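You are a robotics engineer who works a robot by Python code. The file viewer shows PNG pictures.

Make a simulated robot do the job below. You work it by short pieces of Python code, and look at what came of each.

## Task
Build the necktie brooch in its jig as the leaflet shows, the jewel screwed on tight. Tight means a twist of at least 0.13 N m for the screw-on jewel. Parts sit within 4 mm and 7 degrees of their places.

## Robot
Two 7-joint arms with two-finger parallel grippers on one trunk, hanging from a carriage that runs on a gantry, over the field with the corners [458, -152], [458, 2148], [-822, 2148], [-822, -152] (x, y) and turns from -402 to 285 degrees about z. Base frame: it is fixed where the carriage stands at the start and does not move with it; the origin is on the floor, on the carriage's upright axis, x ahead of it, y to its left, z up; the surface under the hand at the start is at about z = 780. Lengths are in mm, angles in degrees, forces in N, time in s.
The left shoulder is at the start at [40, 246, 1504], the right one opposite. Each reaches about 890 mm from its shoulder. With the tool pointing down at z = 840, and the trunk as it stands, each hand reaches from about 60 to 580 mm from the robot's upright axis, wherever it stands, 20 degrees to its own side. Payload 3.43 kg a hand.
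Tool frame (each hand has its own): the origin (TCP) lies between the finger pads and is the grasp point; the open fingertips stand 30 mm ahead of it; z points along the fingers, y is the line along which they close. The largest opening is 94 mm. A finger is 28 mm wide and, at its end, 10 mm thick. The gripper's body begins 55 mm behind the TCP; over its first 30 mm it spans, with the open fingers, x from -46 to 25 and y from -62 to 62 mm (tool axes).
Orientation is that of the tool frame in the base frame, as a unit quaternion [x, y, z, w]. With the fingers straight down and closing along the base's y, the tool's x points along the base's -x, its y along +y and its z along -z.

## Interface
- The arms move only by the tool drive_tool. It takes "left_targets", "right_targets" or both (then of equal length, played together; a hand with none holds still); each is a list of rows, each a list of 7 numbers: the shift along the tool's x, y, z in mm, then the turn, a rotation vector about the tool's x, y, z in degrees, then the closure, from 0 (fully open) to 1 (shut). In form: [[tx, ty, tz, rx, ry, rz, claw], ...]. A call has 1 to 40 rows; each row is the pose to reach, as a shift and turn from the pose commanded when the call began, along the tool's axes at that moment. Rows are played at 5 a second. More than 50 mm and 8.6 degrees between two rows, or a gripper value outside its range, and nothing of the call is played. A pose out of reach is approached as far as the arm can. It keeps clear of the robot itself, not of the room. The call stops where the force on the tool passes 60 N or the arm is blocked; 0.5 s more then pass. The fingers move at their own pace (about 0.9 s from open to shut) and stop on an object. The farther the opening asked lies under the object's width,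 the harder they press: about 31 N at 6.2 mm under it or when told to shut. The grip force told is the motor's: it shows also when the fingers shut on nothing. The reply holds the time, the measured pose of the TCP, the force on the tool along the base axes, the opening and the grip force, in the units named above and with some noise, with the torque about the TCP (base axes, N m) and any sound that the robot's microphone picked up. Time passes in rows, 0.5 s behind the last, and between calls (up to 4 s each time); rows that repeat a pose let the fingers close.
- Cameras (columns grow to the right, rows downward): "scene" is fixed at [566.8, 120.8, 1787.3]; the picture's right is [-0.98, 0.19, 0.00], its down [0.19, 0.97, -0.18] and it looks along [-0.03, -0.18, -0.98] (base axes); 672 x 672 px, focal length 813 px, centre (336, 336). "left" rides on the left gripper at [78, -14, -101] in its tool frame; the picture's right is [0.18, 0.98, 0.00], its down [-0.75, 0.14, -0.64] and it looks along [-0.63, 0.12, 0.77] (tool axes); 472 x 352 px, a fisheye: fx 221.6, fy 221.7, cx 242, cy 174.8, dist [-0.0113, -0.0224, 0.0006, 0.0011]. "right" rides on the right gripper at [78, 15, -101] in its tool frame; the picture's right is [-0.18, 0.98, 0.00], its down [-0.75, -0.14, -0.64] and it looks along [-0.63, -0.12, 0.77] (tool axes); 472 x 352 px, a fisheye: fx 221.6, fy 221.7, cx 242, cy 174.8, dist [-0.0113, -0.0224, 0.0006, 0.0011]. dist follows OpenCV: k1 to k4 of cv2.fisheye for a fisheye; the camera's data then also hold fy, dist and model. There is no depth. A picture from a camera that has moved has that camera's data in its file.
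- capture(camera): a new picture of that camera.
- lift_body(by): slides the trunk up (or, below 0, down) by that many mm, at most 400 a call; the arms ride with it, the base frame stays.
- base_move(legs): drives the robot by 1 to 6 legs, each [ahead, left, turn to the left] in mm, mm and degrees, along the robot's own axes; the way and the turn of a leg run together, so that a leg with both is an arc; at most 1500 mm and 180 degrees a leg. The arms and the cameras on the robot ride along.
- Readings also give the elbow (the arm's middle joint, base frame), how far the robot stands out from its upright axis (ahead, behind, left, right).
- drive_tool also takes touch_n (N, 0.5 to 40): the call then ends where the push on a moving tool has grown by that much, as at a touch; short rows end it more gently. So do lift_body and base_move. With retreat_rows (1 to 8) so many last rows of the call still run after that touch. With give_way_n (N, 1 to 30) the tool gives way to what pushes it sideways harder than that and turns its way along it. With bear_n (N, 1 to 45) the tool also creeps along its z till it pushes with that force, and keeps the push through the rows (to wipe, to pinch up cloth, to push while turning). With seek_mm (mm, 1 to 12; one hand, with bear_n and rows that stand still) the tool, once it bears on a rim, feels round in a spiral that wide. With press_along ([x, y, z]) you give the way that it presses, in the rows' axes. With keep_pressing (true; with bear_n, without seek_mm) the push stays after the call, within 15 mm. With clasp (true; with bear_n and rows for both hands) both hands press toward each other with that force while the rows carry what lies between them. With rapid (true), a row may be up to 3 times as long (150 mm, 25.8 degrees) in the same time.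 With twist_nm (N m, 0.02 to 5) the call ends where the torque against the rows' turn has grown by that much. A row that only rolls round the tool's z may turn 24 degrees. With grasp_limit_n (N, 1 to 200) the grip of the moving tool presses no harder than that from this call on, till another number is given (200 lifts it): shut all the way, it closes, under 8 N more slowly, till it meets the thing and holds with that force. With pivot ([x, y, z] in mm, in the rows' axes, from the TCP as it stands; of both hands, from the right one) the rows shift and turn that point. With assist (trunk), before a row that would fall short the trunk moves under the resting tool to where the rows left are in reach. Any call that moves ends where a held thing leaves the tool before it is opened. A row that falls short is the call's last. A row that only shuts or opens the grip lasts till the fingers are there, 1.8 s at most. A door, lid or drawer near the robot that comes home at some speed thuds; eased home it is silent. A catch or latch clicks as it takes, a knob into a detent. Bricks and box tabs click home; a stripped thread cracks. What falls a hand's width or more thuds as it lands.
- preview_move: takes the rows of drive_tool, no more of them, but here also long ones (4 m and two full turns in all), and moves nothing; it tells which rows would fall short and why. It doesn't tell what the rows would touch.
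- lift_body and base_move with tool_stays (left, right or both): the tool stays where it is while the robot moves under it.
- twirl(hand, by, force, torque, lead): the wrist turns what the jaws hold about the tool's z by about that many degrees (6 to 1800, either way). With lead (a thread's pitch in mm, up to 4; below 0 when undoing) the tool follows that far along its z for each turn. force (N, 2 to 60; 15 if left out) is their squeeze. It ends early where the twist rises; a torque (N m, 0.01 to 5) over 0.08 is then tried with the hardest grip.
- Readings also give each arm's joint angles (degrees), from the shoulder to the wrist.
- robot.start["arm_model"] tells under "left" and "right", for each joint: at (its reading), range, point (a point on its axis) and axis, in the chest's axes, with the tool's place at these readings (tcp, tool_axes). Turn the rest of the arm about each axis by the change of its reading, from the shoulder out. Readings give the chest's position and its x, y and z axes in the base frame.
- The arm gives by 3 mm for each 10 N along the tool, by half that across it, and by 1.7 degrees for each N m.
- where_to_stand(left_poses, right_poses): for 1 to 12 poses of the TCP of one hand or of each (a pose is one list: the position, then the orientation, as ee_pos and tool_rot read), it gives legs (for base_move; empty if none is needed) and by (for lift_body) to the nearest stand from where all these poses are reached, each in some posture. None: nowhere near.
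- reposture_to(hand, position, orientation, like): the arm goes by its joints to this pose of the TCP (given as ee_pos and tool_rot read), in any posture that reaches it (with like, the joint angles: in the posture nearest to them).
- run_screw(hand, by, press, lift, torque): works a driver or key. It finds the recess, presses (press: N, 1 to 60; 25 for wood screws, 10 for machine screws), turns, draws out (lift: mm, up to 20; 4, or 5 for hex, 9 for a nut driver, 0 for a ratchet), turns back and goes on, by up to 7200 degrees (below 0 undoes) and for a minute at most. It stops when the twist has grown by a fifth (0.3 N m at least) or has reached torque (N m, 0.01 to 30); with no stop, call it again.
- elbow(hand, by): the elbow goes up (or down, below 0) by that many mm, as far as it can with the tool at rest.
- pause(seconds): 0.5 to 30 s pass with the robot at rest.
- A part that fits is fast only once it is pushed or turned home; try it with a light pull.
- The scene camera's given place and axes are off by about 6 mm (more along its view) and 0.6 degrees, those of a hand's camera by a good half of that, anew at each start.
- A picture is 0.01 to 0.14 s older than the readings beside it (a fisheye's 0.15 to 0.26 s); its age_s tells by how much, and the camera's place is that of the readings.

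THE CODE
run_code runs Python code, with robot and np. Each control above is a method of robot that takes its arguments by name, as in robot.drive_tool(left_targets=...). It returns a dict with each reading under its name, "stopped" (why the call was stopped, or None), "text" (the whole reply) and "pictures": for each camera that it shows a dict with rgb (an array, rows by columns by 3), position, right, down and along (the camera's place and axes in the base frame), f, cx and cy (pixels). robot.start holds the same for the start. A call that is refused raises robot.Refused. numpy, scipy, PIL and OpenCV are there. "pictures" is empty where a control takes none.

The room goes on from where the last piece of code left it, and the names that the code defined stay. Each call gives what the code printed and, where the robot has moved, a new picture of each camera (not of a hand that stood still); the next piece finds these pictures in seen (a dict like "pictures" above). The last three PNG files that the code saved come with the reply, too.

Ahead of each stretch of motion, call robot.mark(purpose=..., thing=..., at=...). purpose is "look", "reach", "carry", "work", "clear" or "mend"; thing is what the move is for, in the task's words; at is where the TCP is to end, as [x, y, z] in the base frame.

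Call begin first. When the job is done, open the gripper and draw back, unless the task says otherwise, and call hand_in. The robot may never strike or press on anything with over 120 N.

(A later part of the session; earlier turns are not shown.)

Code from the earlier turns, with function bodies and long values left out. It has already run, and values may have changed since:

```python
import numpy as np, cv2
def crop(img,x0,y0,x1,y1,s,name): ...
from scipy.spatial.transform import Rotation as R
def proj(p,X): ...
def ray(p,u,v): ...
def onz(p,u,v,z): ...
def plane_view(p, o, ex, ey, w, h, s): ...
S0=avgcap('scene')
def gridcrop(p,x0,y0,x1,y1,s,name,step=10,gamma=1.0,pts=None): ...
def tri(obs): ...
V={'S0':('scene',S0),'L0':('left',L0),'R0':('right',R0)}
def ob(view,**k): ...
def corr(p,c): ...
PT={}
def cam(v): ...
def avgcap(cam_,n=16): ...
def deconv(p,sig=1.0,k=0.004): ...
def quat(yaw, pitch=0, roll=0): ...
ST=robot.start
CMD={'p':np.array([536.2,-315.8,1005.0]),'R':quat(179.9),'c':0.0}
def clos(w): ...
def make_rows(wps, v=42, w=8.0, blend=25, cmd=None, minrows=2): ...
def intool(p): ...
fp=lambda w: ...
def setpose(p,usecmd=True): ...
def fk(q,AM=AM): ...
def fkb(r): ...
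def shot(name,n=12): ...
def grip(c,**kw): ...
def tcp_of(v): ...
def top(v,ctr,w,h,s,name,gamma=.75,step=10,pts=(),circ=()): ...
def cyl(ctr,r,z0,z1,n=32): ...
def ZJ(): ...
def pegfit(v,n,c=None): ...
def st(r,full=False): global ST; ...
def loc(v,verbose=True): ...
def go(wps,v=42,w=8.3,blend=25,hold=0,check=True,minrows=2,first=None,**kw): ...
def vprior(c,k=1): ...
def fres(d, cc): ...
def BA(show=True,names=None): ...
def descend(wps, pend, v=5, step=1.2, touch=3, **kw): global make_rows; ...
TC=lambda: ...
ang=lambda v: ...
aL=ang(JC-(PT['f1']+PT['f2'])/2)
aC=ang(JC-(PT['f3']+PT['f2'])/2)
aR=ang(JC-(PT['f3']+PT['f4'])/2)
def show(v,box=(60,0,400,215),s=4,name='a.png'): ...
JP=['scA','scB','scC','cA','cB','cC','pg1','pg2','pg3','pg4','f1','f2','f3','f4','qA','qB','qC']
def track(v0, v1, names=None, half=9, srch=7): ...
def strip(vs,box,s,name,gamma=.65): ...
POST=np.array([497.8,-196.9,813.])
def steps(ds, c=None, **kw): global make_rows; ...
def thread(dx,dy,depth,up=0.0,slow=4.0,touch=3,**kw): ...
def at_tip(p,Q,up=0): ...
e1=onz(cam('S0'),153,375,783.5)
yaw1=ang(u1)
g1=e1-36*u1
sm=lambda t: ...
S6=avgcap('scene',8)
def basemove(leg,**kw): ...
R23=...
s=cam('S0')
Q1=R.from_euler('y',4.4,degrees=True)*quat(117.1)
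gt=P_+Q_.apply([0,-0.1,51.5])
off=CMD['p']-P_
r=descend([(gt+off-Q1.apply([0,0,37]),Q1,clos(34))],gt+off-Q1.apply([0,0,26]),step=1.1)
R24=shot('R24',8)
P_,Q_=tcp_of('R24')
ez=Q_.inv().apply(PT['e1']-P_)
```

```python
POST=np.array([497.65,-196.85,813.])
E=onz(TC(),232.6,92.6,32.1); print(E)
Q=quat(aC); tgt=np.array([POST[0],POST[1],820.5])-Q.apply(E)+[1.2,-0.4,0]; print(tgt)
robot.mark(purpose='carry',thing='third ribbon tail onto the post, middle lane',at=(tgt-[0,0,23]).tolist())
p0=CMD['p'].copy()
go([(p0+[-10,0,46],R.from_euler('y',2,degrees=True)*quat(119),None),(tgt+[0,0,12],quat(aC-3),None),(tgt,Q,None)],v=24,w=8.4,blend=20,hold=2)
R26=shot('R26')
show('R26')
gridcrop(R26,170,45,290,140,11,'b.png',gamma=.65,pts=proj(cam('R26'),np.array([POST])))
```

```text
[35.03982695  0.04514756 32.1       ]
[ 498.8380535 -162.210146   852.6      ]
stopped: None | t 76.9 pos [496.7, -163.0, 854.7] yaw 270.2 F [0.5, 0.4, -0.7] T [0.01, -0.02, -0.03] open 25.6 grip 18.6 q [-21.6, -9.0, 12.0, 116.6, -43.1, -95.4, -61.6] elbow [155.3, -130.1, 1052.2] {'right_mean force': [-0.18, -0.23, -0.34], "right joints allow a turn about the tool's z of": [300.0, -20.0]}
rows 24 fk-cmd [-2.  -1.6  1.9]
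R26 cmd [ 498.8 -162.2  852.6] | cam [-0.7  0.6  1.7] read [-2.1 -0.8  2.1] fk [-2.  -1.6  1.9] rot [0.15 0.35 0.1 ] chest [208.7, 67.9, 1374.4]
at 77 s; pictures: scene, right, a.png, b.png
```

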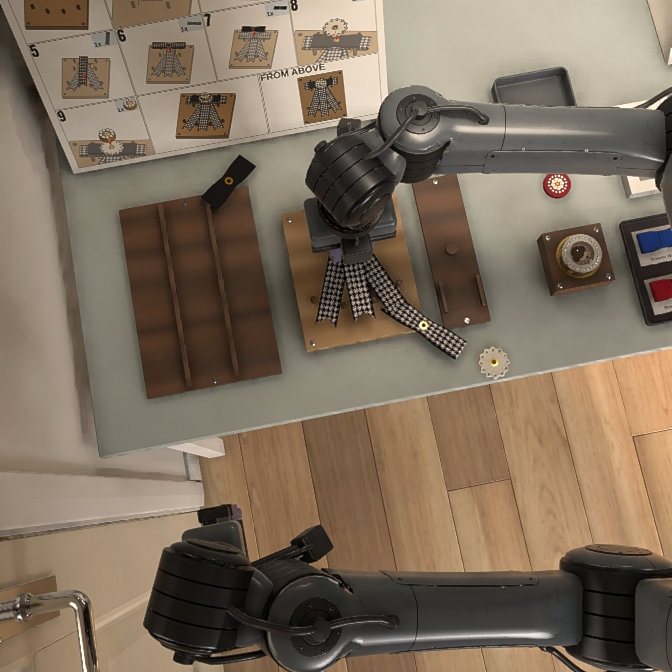

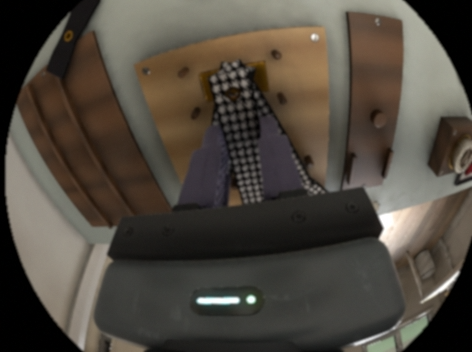

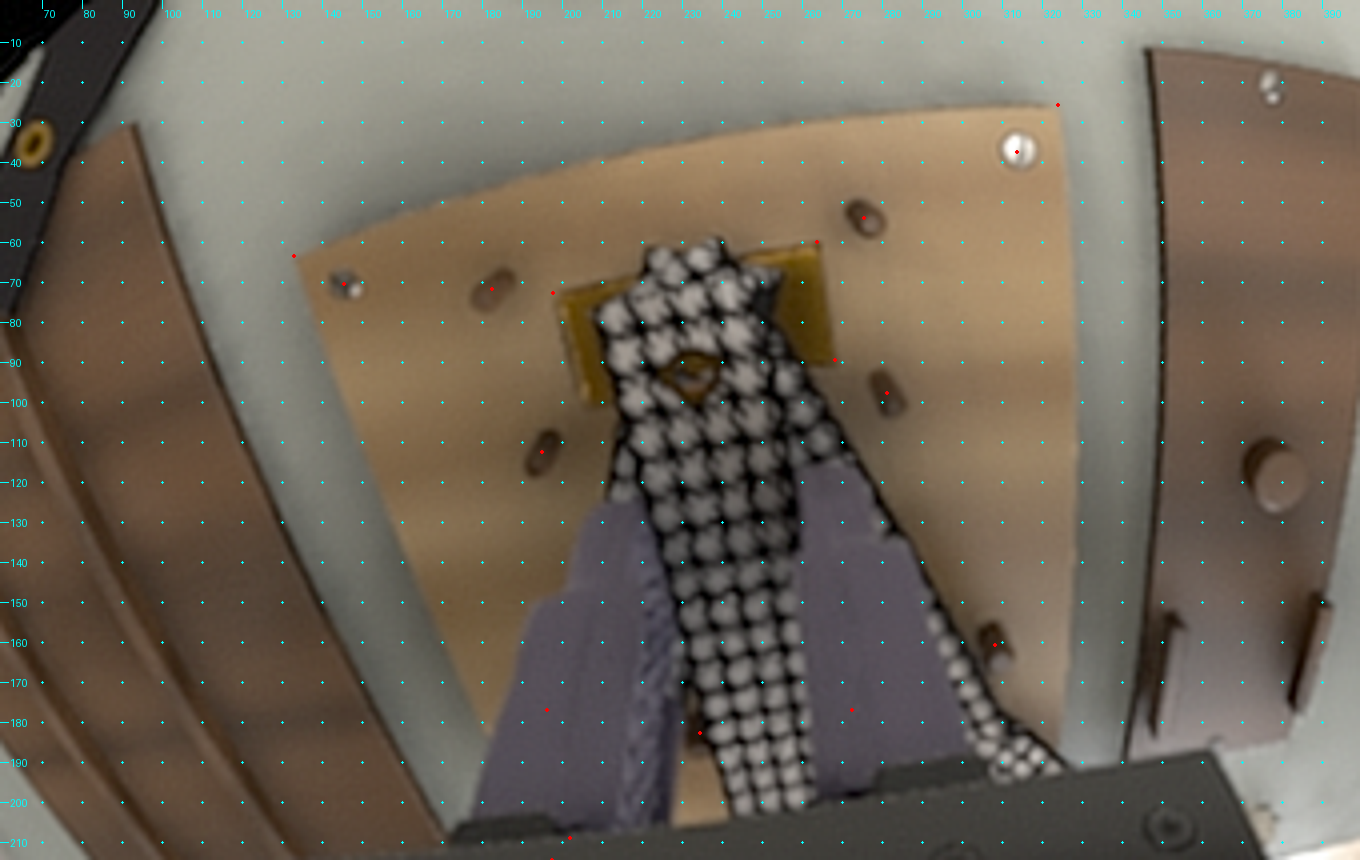

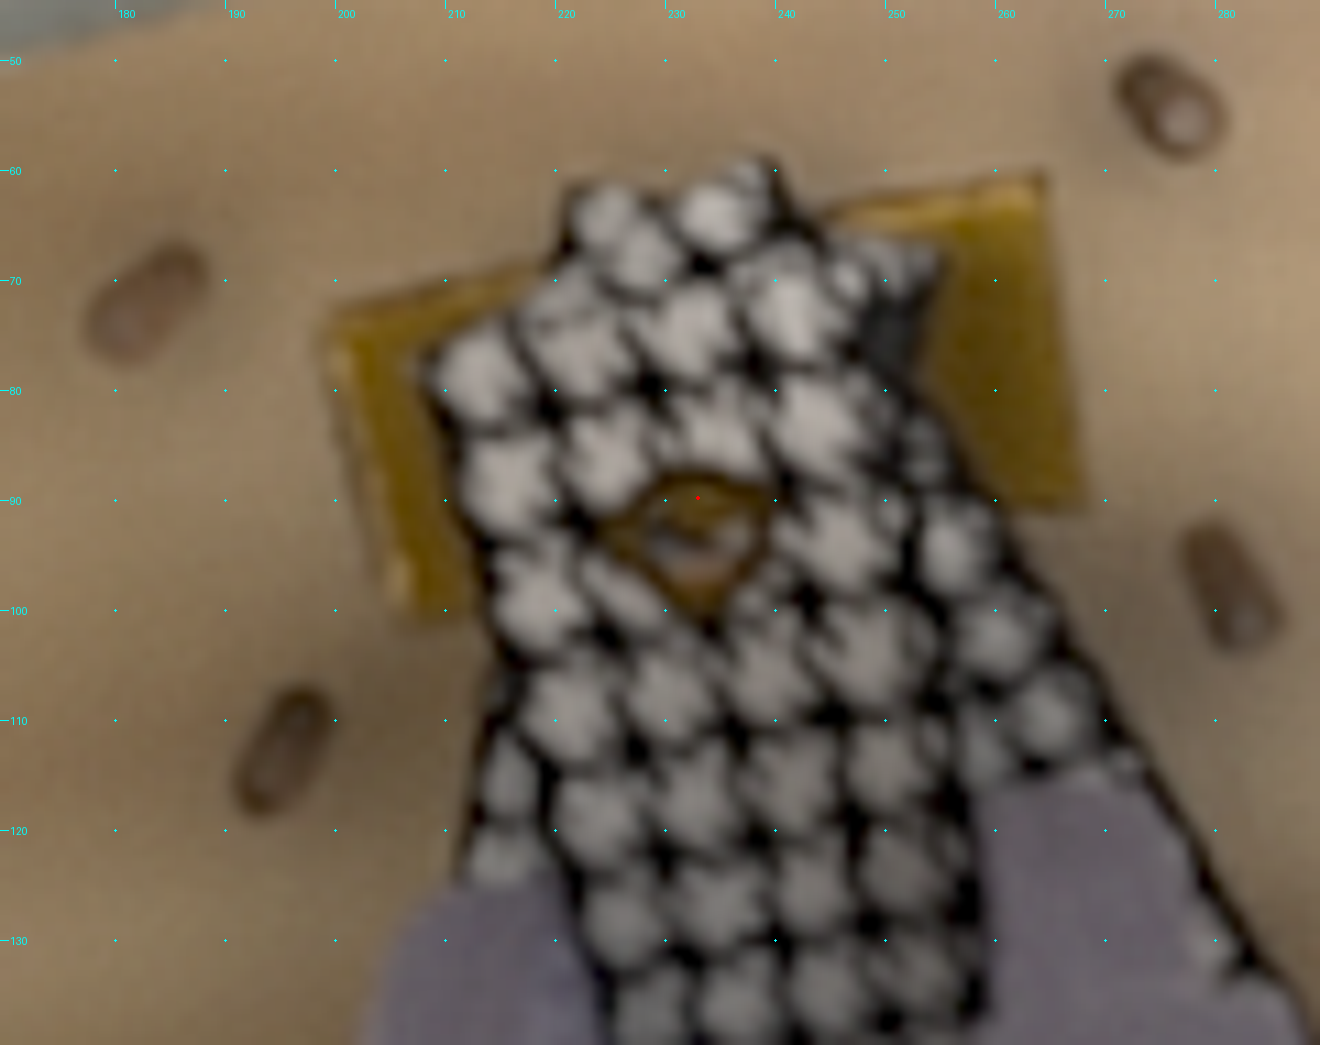

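```python
ob('R26',scA=(146,70.7),scB=(314.2,37),cA=(133.5,63.7),cB=(324.2,25.3),pg1=(182.9,72.2),pg2=(275.9,54.1),pg3=(195.3,112.8),pg4=(281.4,97.9),f4=(308.4,161.3),qA=(198.5,72.8),qB=(264.6,60.2),qC=(268.6,90.8),sD=(377.1,21.3),ped=(379.5,119.6),trB=(92.7,30),ek=(67.8,35.4),tsA=(345.8,11))
loc('R26'); P_,Q_=tcp_of('R26'); E=onz(TC(),232.6,92.8,32.1); e=P_+Q_.apply(E); print('eyelet',e,POST-e)
d=POST-e; up_=-(e[2]-817.3)
def thread(dx,dy,depth,up=0.0,slow=4.0,touch=3,**kw):
    n=max(2,int(np.ceil(abs(up)/2.2))); ds=[[dx*min(1,(i+1)/(n-.4)),dy*min(1,(i+1)/(n-.4)),up*(i+1)/n] for i in range(n)]; z=up
    while z>-depth:
        z=max(z-(0.8 if z>up-slow else 2.2),-depth); ds.append([dx,dy,z])
    return steps(ds,touch_n=touch,**kw)
r=thread(d[0],d[1],e[2]-793,up=up_,slow=5.5)
R27=shot('R27',8); track('R26','R27',JP)
P_,Q_=tcp_of('R27'); print('eyelet',P_+Q_.apply(E))
show('R27')
gridcrop(R27,170,45,290,140,11,'b.png',gamma=.65,pts=proj(cam('R27'),np.array([POST])))
```

```text
R26 true tcp [ 497.73 -162.89  853.98] true-read [ 0.3  0.  -0.2] true-cmd [-1.1 -0.7  1.4] rot-cmd [-0.01  0.34  0.1 ] yaw 270.19 tip [ 497.56 -162.9   823.98]
{'scA': [-0.1, -0.1], 'scB': [-0.1, 0.6], 'cA': [-0.1, -0.1], 'cB': [0.1, 0.6], 'pg1': [0.1, -0.4], 'pg2': [-0.1, 0.1], 'pg3': [-0.1, -0.0], 'pg4': [0.3, 0.1], 'f4': [0.2, -0.2], 'ek': [0.1, 0.5], 'trB': [0.1, 0.1], 'sD': [0.4, -0.2], 'ped': [-0.3, -0.3], 'tsA': [0.4, 0.2], 'qA': [-0.4, 0.0], 'qB': [-0.4, -0.0], 'qC': [0.0, -1.2]}
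eyelet [ 497.64363786 -197.804408    821.89247209] [ 6.36213608e-03  9.54408002e-01 -8.89247209e+00]
stopped: stopped in row 18 (right hand): the force on the tool changed by as much as was asked; the commanded pose now lies on the row's line, as far along as the tool got | t 81.0 pos [497.1, -161.1, 830.7] yaw 270.2 F [-0.3, 0.4, 0.7] T [0.04, -0.02, 0.02] open 25.6 grip 18.1 q [-21.6, -4.5, 8.9, 112.4, -42.3, -91.0, -57.7] elbow [152.2, -156.8, 1045.7] {"right joints allow a turn about the tool's z of": [310.0, -140.0]}
rows 19 cmd now [ 498.8 -161.3  830.5]
R27 cmd [ 498.8 -161.3  830.5] | cam [-0.7  0.9 -1.7] read [-1.7  0.2  0.2] fk [-1.5 -0.7 -0.1] rot [0.23 0.34 0.05] chest [208.7, 67.8, 1374.4]
{'scA': 0.96, 'scB': 0.96, 'cA': 0.99, 'cB': 0.95, 'pg1': 0.94, 'pg2': 0.98, 'pg3': 0.91, 'pg4': 0.98, 'f4': 0.97, 'qA': 0.93, 'qB': 0.96, 'qC': 0.98}
R27 true tcp [ 498.52 -161.44  829.86] true-read [ 0.8 -0.1 -0.3] true-cmd [-0.3 -0.2 -0.7] rot-cmd [ 0.13  0.32 -0.21] yaw 269.88 tip [ 498.36 -161.37  799.86]
{'scA': [0.1, 0.0], 'scB': [-0.2, 0.5], 'cA': [0.0, 0.1], 'cB': [0.2, 0.4], 'pg1': [-0.5, -0.4], 'pg2': [-0.2, 0.2], 'pg3': [-0.1, -0.1], 'pg4': [0.8, 0.7], 'f4': [0.4, -0.9], 'qA': [-0.2, -0.2], 'qB': [-0.6, 0.0], 'qC': [0.4, -1.6]}
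eyelet [ 498.257026   -196.27326884  797.67701728]
at 81 s; pictures: scene, right, a.png, b.png
```

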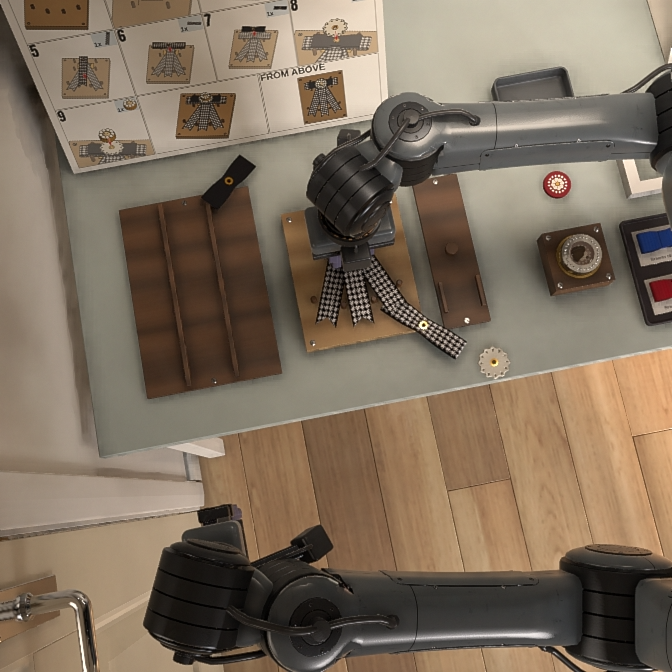

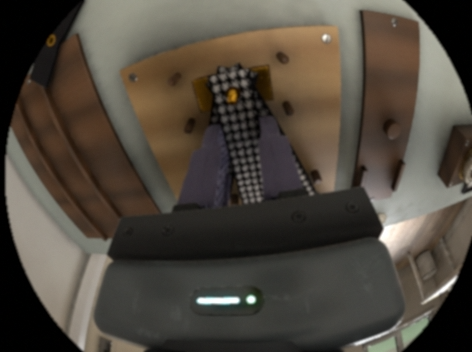

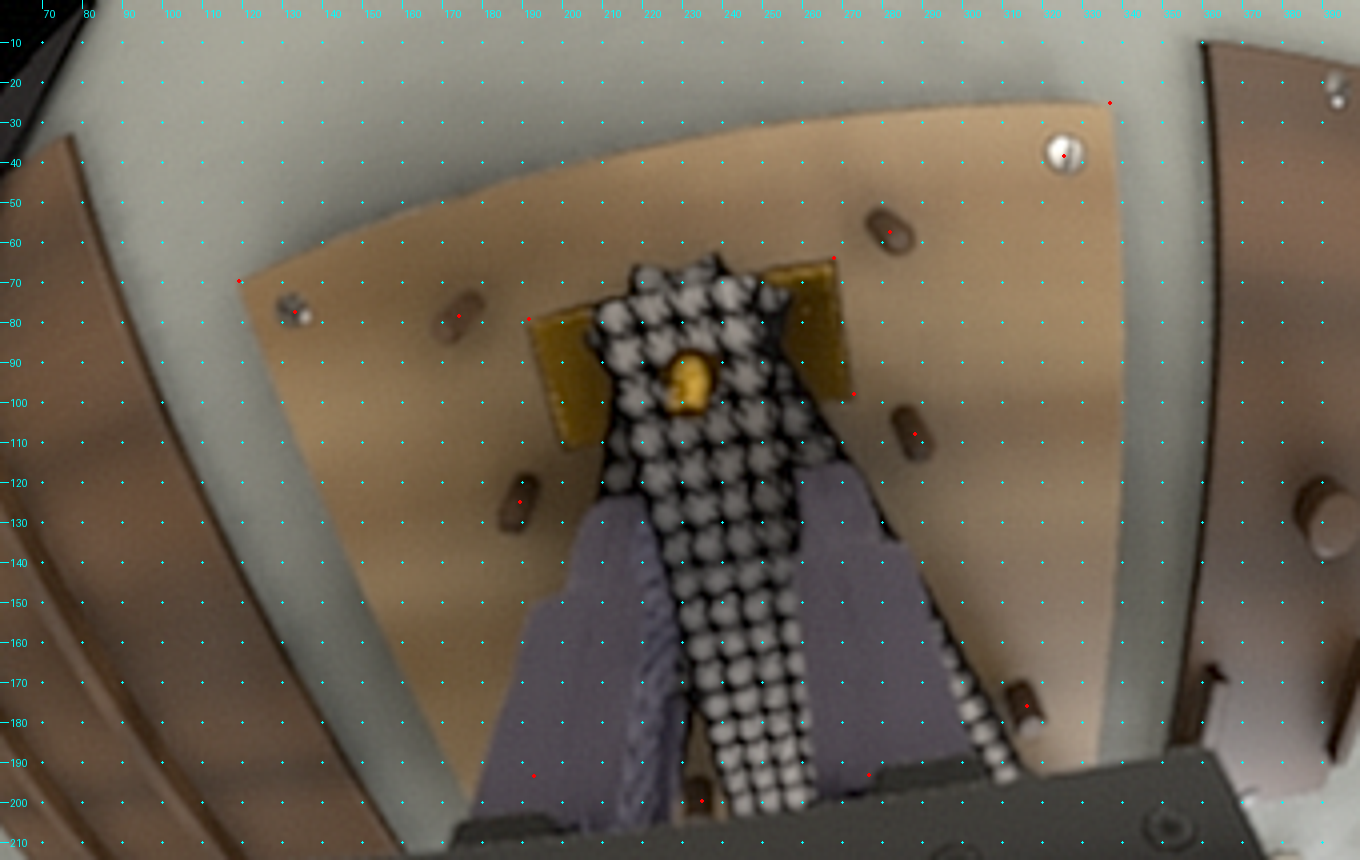

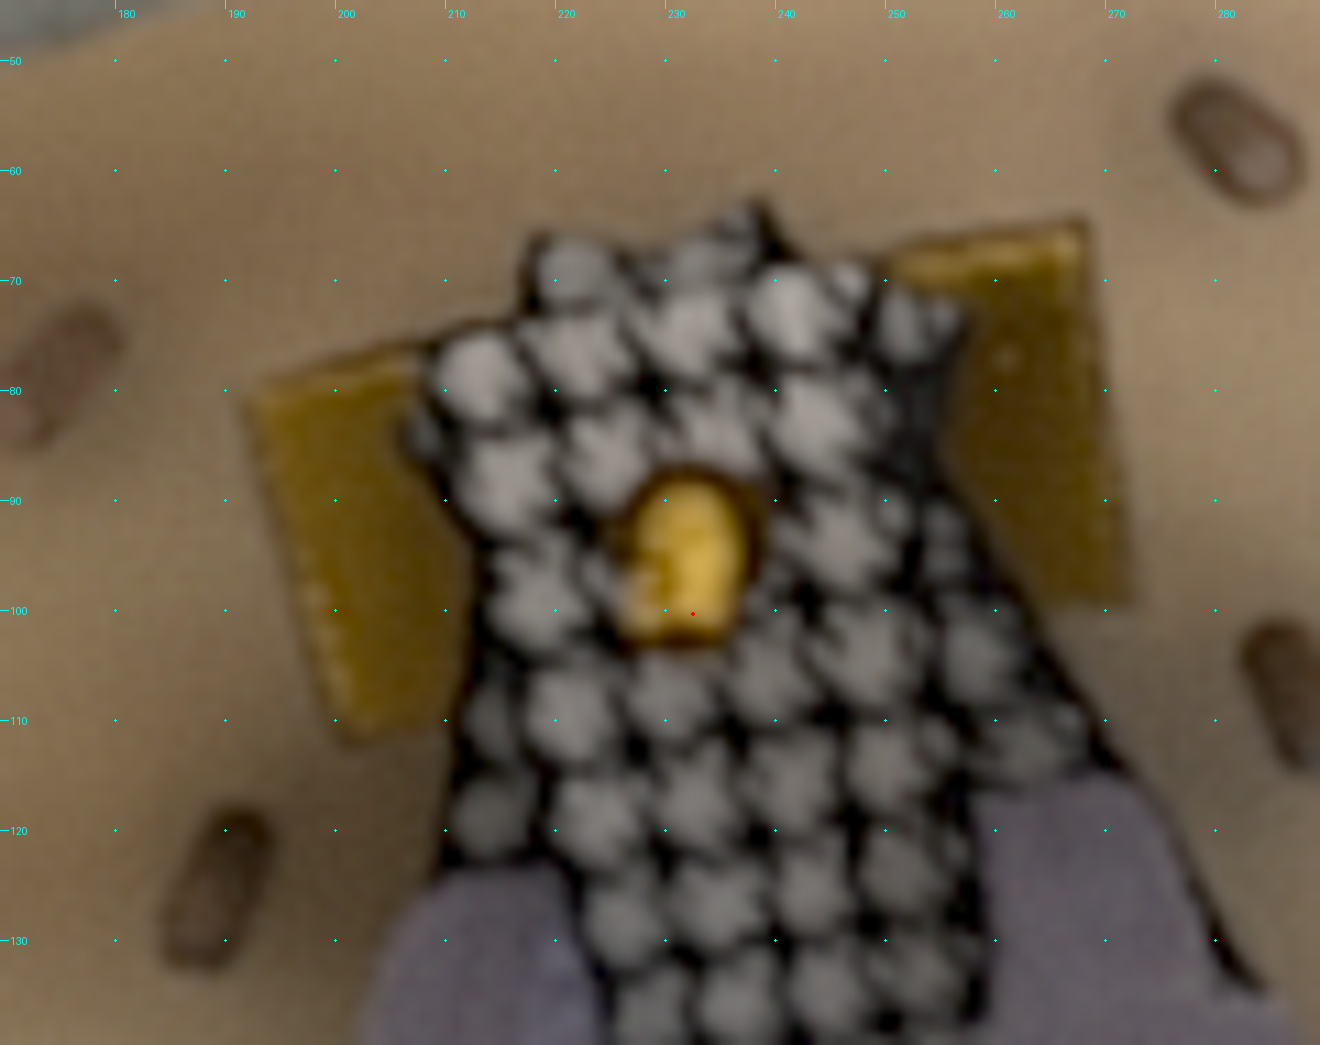

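```python
robot.mark(purpose='clear',thing='third ribbon tail',at=CMD['p'].tolist())
steps([[0,0,0.8]]*2,c=clos(34))
ub=(PT['bwa']+PT['bwb']-PT['bwc']-PT['bwd']); yawb=ang(ub); print(yawb,[PT[k].round(1) for k in ('eb','bwa','bwb','bwc','bwd')])
Qb=quat(yawb); gb=np.array([*PT['eb'][:2],824.3])-Qb.apply([1,0,0])
robot.mark(purpose='reach',thing='checked bow',at=gb.tolist())
p0=CMD['p'].copy()
if ST['right_opening']>31:
    go([(p0+[0,0,32],quat(272),None),(gb+[1,0,36],quat(yawb-2),clos(36)),(gb+[1,0,20],Qb,None)],v=28,blend=14,hold=1)
    R28=shot('R28'); S7=avgcap('scene',6)
    gridcrop(R28,70,0,420,215,4,'a.png',gamma=.75,pts=proj(cam('R28'),np.array([PT[k] for k in JP+['eb','bwb','bwc','bwd','sE','el','ped']])))
    top('R28',[425,-55,794],130,130,8,'b.png')
```

```text
stopped: None | t 82.5 pos [496.9, -160.6, 831.2] yaw 270.5 F [-0.7, 0.1, -0.8] T [0.02, 0.02, 0.0] open 33.4 grip 0.0 q [-21.6, -4.5, 8.9, 112.4, -42.4, -91.1, -57.9] elbow [152.2, -156.8, 1045.7] {"right joints allow a turn about the tool's z of": [310.0, -140.0]}
rows 2 fk-cmd [-1.9 -0.7 -0.9]
314.3658528436008 [array([425.5, -54.8, 795.1]), array([ 454.6, -103.9,  793.2]), array([473.7, -84.7, 795.2]), array([376.7, -24.1, 790. ]), array([396. ,  -5.4, 792.2])]
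stopped: None | t 84.6 pos [424.8, -55.1, 846.6] yaw 314.6 F [0.3, -0.7, 0.4] T [-0.01, -0.03, 0.0] open 36.5 grip 0.1 q [-26.6, 4.6, -13.1, 117.9, -57.7, -92.2, -63.0] elbow [126.5, -197.9, 1056.4] {"right joints allow a turn about the tool's z of": [320.0, -120.0]}
rows 10 fk-cmd [-1.4 -2.4  0.5]
R28 cmd [425.8 -54.1 844.3] | cam [-1.3  0.6 -0.3] read [-1.  -1.   2.3] fk [-1.4 -2.4  0.5] rot [-0.06  0.14  0.25] chest [208.8, 67.7, 1374.4]
at 85 s; pictures: scene, right, a.png, b.png
```

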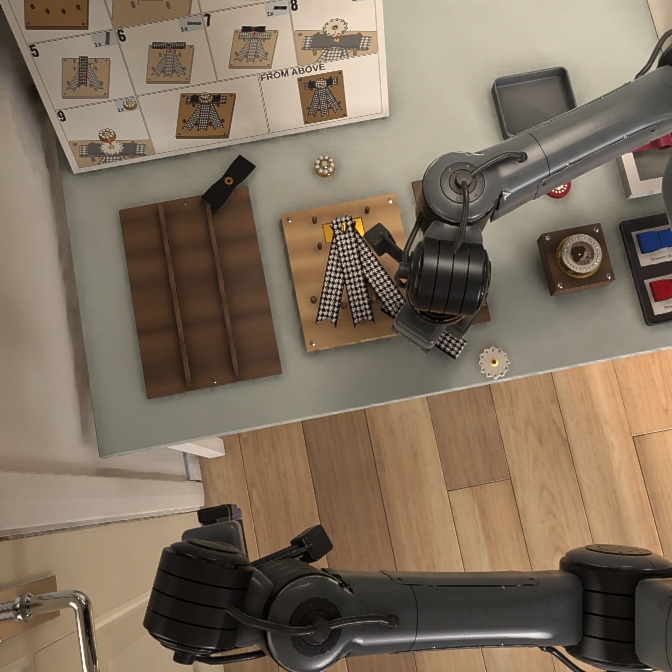

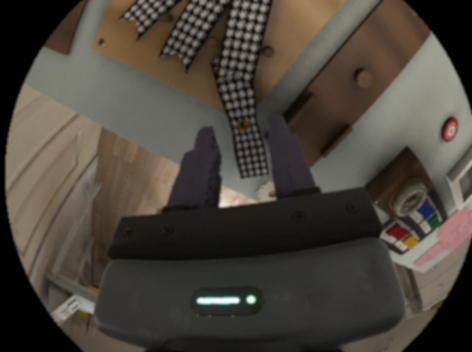

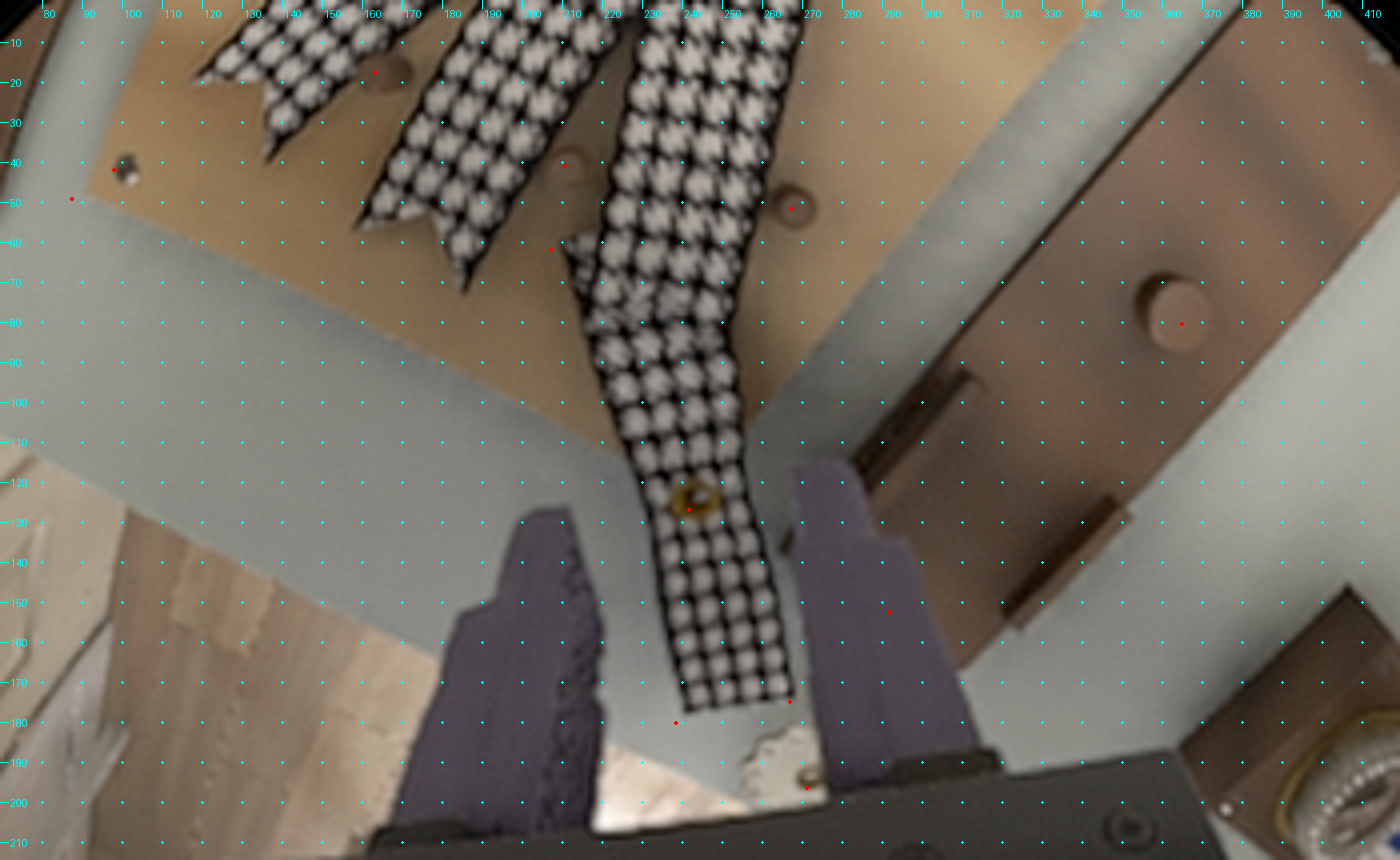

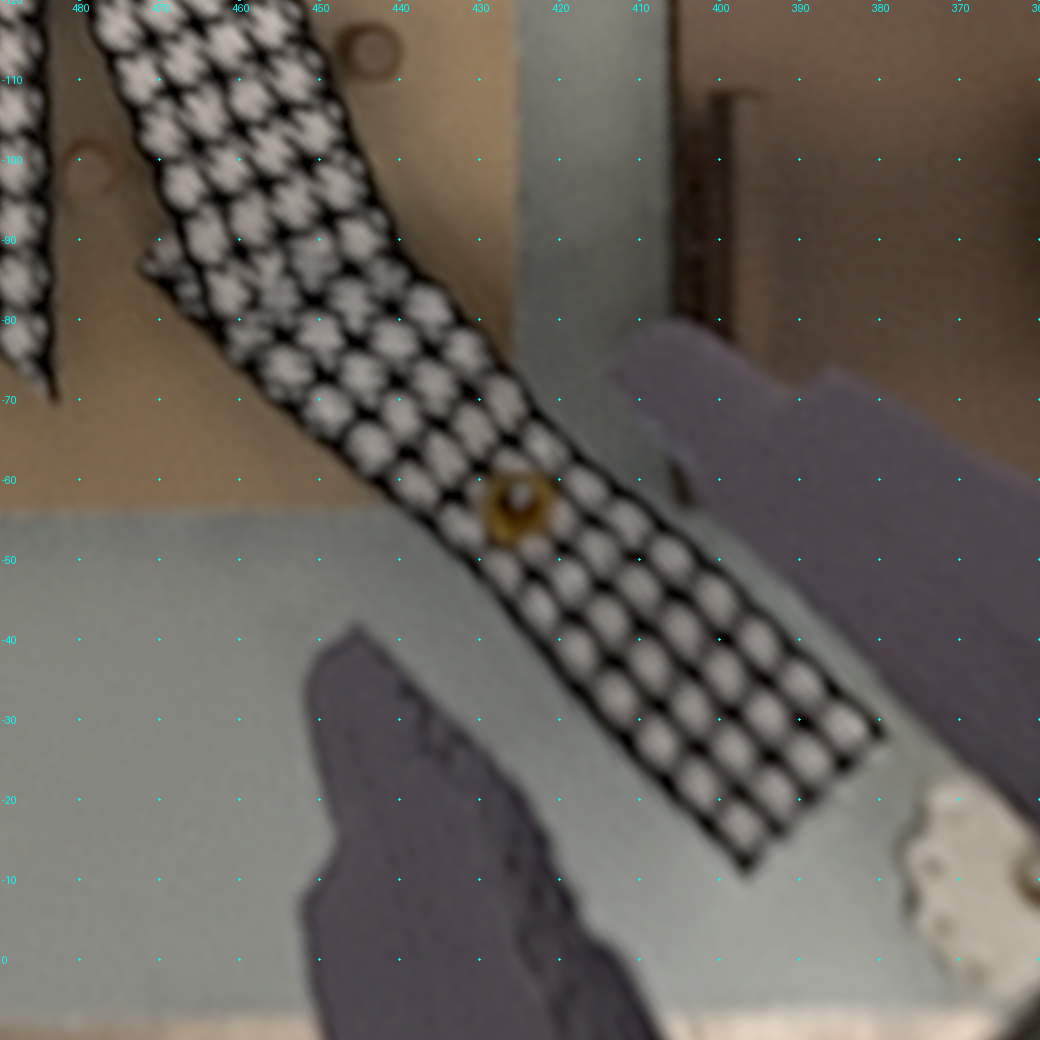

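```python
ob('R28',scC=(101.1,41.8),cC=(90,48.3),f2=(165.8,17.8),f3=(212.2,41),f4=(268.3,51),ped=(364.7,78.8),eb=(243.6,124.6),bwb=(209.2,59.8),bwd=(240.5,178.2),bwc=(268.2,174),el=(272,194.3))
def BAq(names):
    import io,contextlib
    b=io.StringIO()
    with contextlib.redirect_stdout(b): BA(names=names)
    print('\n'.join(l for l in b.getvalue().split('\n') if l.split(' ')[0] in names+['right']))
BAq(['eb','bwb','bwc','bwd','el','cA','R28'])
JC=np.mean([PT['pg%d'%i] for i in (1,2,3,4)],0); print(JC)
P_,Q_=tcp_of('R28'); print([Q_.inv().apply(PT[k]-P_).round(1) for k in ('eb','bwb','bwc','bwd')]); off=CMD['p']-P_; print(off); off*=.7
gb=np.array([*PT['eb'][:2],ZJ()+36.0])-Qb.apply([1,0,0])+off
r=descend([(gb+[0,0,3],Qb,clos(32))],gb,step=1.0)
R29=shot('R29',8); track('R28','R29',['scC','cC','f4','ped','eb','bwd','f3'])
P_,Q_=tcp_of('R29'); ez=Q_.inv().apply(PT['eb']-P_); print(ez)
if ez[2]<33 and abs(ez[1])<2.5:
    grip(1.0,grasp_limit_n=20)
    R30=shot('R30',8)
    gridcrop(R30,150,20,340,215,6,'a.png',gamma=.6)
else: gridcrop(R29,150,20,340,215,6,'a.png',gamma=.6)
```

```text
right [ 0.05  0.83 -1.92 -0.11 -0.23 -0.12] +- [0.23 0.65 0.74 0.08 0.08 0.09]
cA [ 573.1 -232.9  788.7] [0.3 0.3 1. ] {}
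eb [425.3 -55.2 795.4] [0.3 0.4 1.1] {}
el [346.8   4.7 778.3] [0.5 0.6 1.2] {}
bwb [473.6 -85.2 795.3] [0.3 0.3 1.1] {}
bwc [376.6 -24.2 791.4] [0.5 0.5 1.2] {}
bwd [395.7  -5.8 792.2] [0.5 0.5 1.2] {}
R28 [425.4 -54.5 847.3] [0.6 0.6 2.4] [ 0.17 -0.02 -0.27]
[ 498.36930593 -196.81567143  796.92772142]
[array([ 0.6,  0.5, 51.9]), array([ 55.8, -13. ,  51.8]), array([-55.6,  13.7,  56. ]), array([-55.4, -12.8,  55.2])]
[ 0.39206111  0.41283392 -2.96555048]
stopped: stopped in row 9 (right hand): the force on the tool changed by as much as was asked; the commanded pose now lies on the row's line, as far along as the tool got | t 87.2 pos [424.2, -54.9, 824.4] yaw 314.5 F [0.1, -0.1, 0.1] T [0.01, 0.02, 0.03] open 33.6 grip 0.0 q [-23.8, 10.3, -17.8, 114.3, -56.2, -87.6, -57.8] elbow [143.3, -229.8, 1056.5] {"right joints allow a turn about the tool's z of": [330.0, -130.0]}
rows 9 cmd now [424.9 -54.2 824.3]
R29 cmd [424.9 -54.2 824.3] | cam [-0.9 -0.2 -0.4] read [-0.7 -0.7  0.1] fk [-1.4 -1.6 -0.1] rot [0.07 0.1  0.13] chest [208.7, 67.8, 1374.4]
{'scC': 0.98, 'cC': 0.99, 'f3': 0.92, 'f4': 0.96, 'bwd': 0.96, 'ped': 0.98}
R29 true tcp [423.89 -54.73 822.65] true-read [-0.1  0.3 -1.5] true-cmd [-1.  -0.5 -1.6] rot-cmd [0.02 0.06 0.26] yaw 314.63 tip [423.86 -54.71 792.65]
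{'scC': [0.1, -0.0], 'cC': [0.1, 0.4], 'f3': [0.4, -0.4], 'f4': [-0.4, -0.0], 'bwd': [0.0, -0.1], 'ped': [-0.2, 0.2]}
[ 1.39116248 -0.69751523 27.28055618]
stopped: None | t 88.4 pos [422.5, -54.6, 824.6] yaw 314.5 F [-0.9, 0.0, 0.2] T [0.01, 0.02, 0.01] open 22.4 grip 18.3 q [-23.9, 10.5, -18.0, 114.4, -56.1, -87.6, -57.7] elbow [142.1, -229.2, 1054.3] {'right_mean force': [-0.23, 0.02, 0.33], "right joints allow a turn about the tool's z of": [330.0, -130.0]}
R30 cmd [424.9 -54.2 824.3] | cam [-2.8  0.8 -1.3] read [-2.4 -0.4  0.3] fk [-2.8 -1.7 -0.1] rot [0.02 0.17 0.17] chest [208.7, 67.8, 1374.4]
at 88 s; pictures: scene, right, a.png
```

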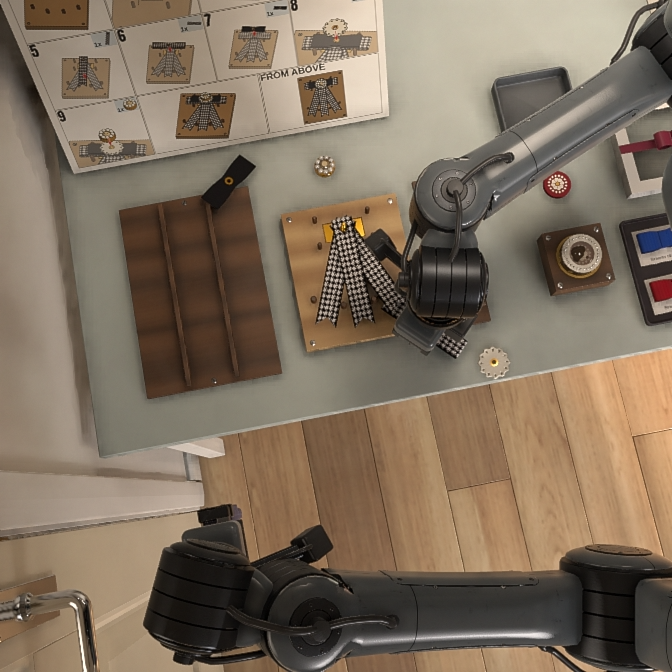

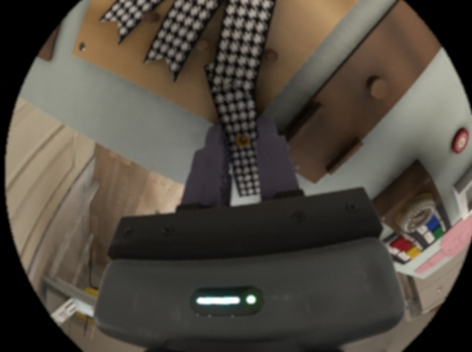

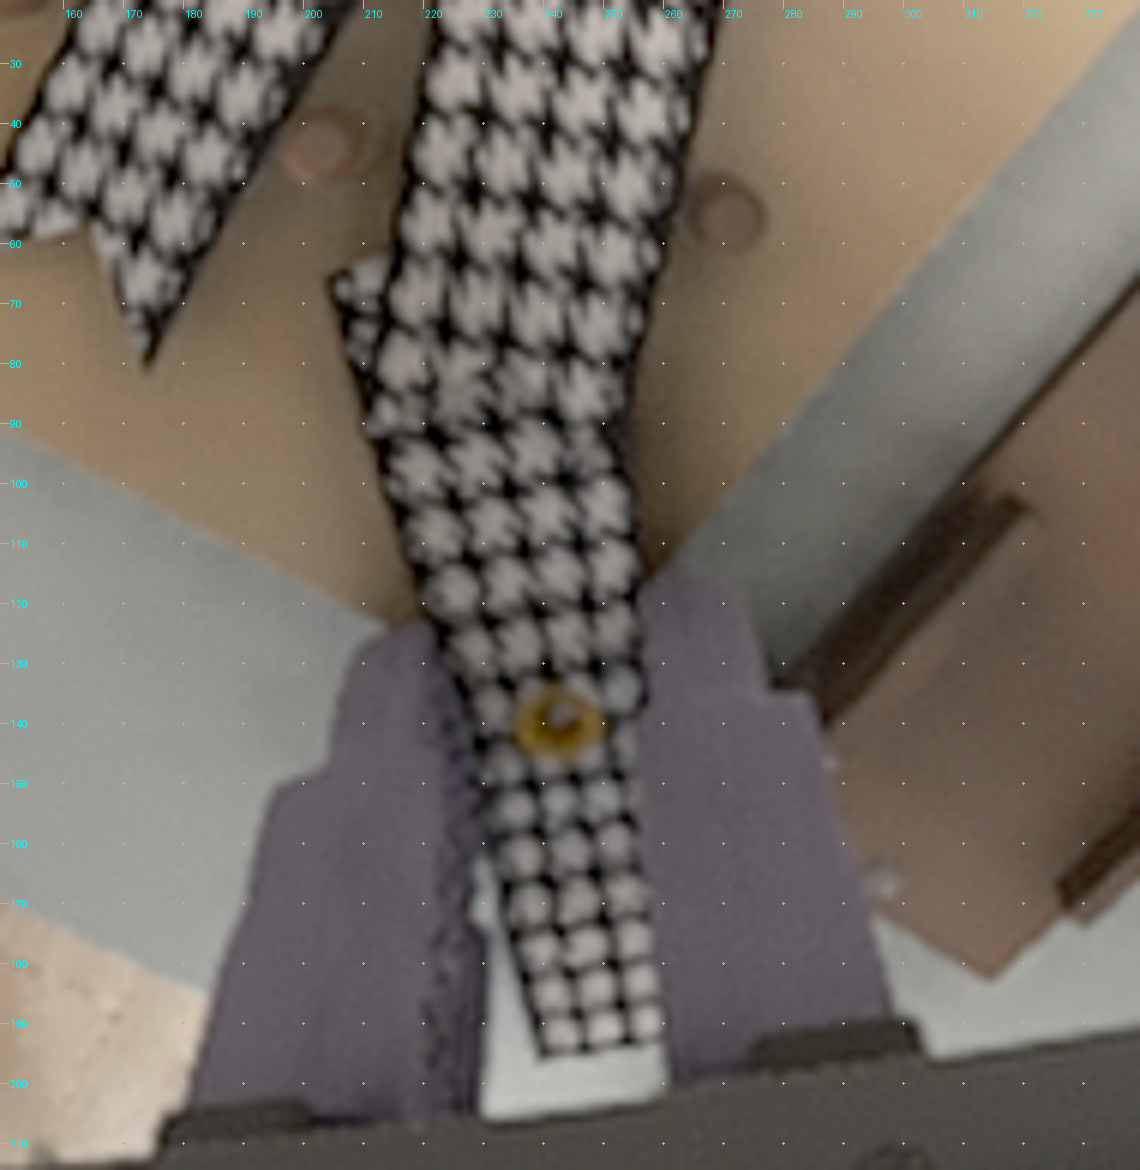

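```python
ob('R30',f3=(203.5,43.5),f4=(270.6,55.2))
track('R29','R30',['scC','cC','ped'])
P_,Q_=tcp_of('R30'); print(Q_.inv().apply(PT['eb']-P_), onz(cam('R30'),242.6,139.7,PT['eb'][2]), onz(TC(),242.6,139.7,28.3))
E=onz(TC(),242.6,139.7,28.2)
Q=quat(360); tgt=np.array([POST[0],POST[1],852.5])-Q.apply([E[0],E[1],0])+[.8,.4,0]; print(tgt)
robot.mark(purpose='carry',thing='checked bow onto the post',at=(tgt-[0,0,20]).tolist())
p0=CMD['p'].copy(); u=-Qb.apply([1,0,0])
# slow slide first, then the carry, in one call
rowsA=[p0+u*s+[0,0,z] for s,z in ((2,.5),(6,.7),(12,.8),(19,.8),(26,.8),(33,1.5),(38,8))]
cmdB=dict(CMD); cmdB['p']=rowsA[-1]
rows,path=make_rows([(p0+u*30+[0,0,44],quat(yawb+5),None),(tgt+[0,0,14],quat(358),None),(tgt,Q,None)],26,8,18,cmd=cmdB)
path=[(q,CMD['R'],1.0) for q in rowsA]+path
def play(path,**kw):
    global make_rows
    mr=make_rows
    rows=[[*CMD['R'].inv().apply(p-CMD['p']).round(3).tolist(),*(CMD['R'].inv()*Q).as_rotvec(degrees=True).round(3).tolist(),round(c,4)] for p,Q,c in path]
    make_rows=lambda *a,**k:(rows,path)
    try: return go(None,**kw)
    finally: make_rows=mr
play(path,hold=2)
R31=shot('R31')
show('R31',box=(40,0,380,215))
gridcrop(R31,185,75,305,170,11,'b.png',gamma=.65,pts=proj(cam('R31'),np.array([POST])))
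```

```text
{'scC': 0.99, 'cC': 0.99, 'ped': 0.98}
R30 true tcp [423.36 -54.64 822.71] true-read [ 0.6  0.2 -1.3] true-cmd [-1.6 -0.4 -1.6] rot-cmd [0.05 0.04 0.25] yaw 314.61 tip [423.34 -54.61 792.71]
{'scC': [0.1, 0.0], 'cC': [0.0, 0.3], 'f3': [0.8, -0.6], 'f4': [-0.4, -0.1], 'ped': [-0.3, 0.1]}
[ 1.829223   -1.0013276  27.34316319] [424.6387917  -56.24778083 795.36557043] [ 1.5080073   0.11185787 28.3       ]
[ 496.88296847 -196.32680164  852.5       ]
stopped: None | t 93.5 pos [495.5, -196.8, 852.4] yaw 0.5 F [-0.4, -0.9, 0.3] T [0.02, -0.02, 0.01] open 22.4 grip 18.0 q [-20.9, -11.2, 18.6, 116.7, -40.5, -95.1, -161.3] elbow [157.0, -120.4, 1052.2] {'right_mean force': [-0.02, -0.08, -0.23], "right joints allow a turn about the tool's z of": [360.0, -10.0]}
rows 21 fk-cmd [-2.2 -2.3  0.4]
R31 cmd [ 496.9 -196.3  852.5] | cam [-1.8 -0.4 -0.4] read [-1.4 -0.5 -0.1] fk [-2.2 -2.3  0.4] rot [0.25 0.51 0.48] chest [208.7, 67.8, 1374.1]
at 94 s; pictures: scene, right, a.png, b.png
```

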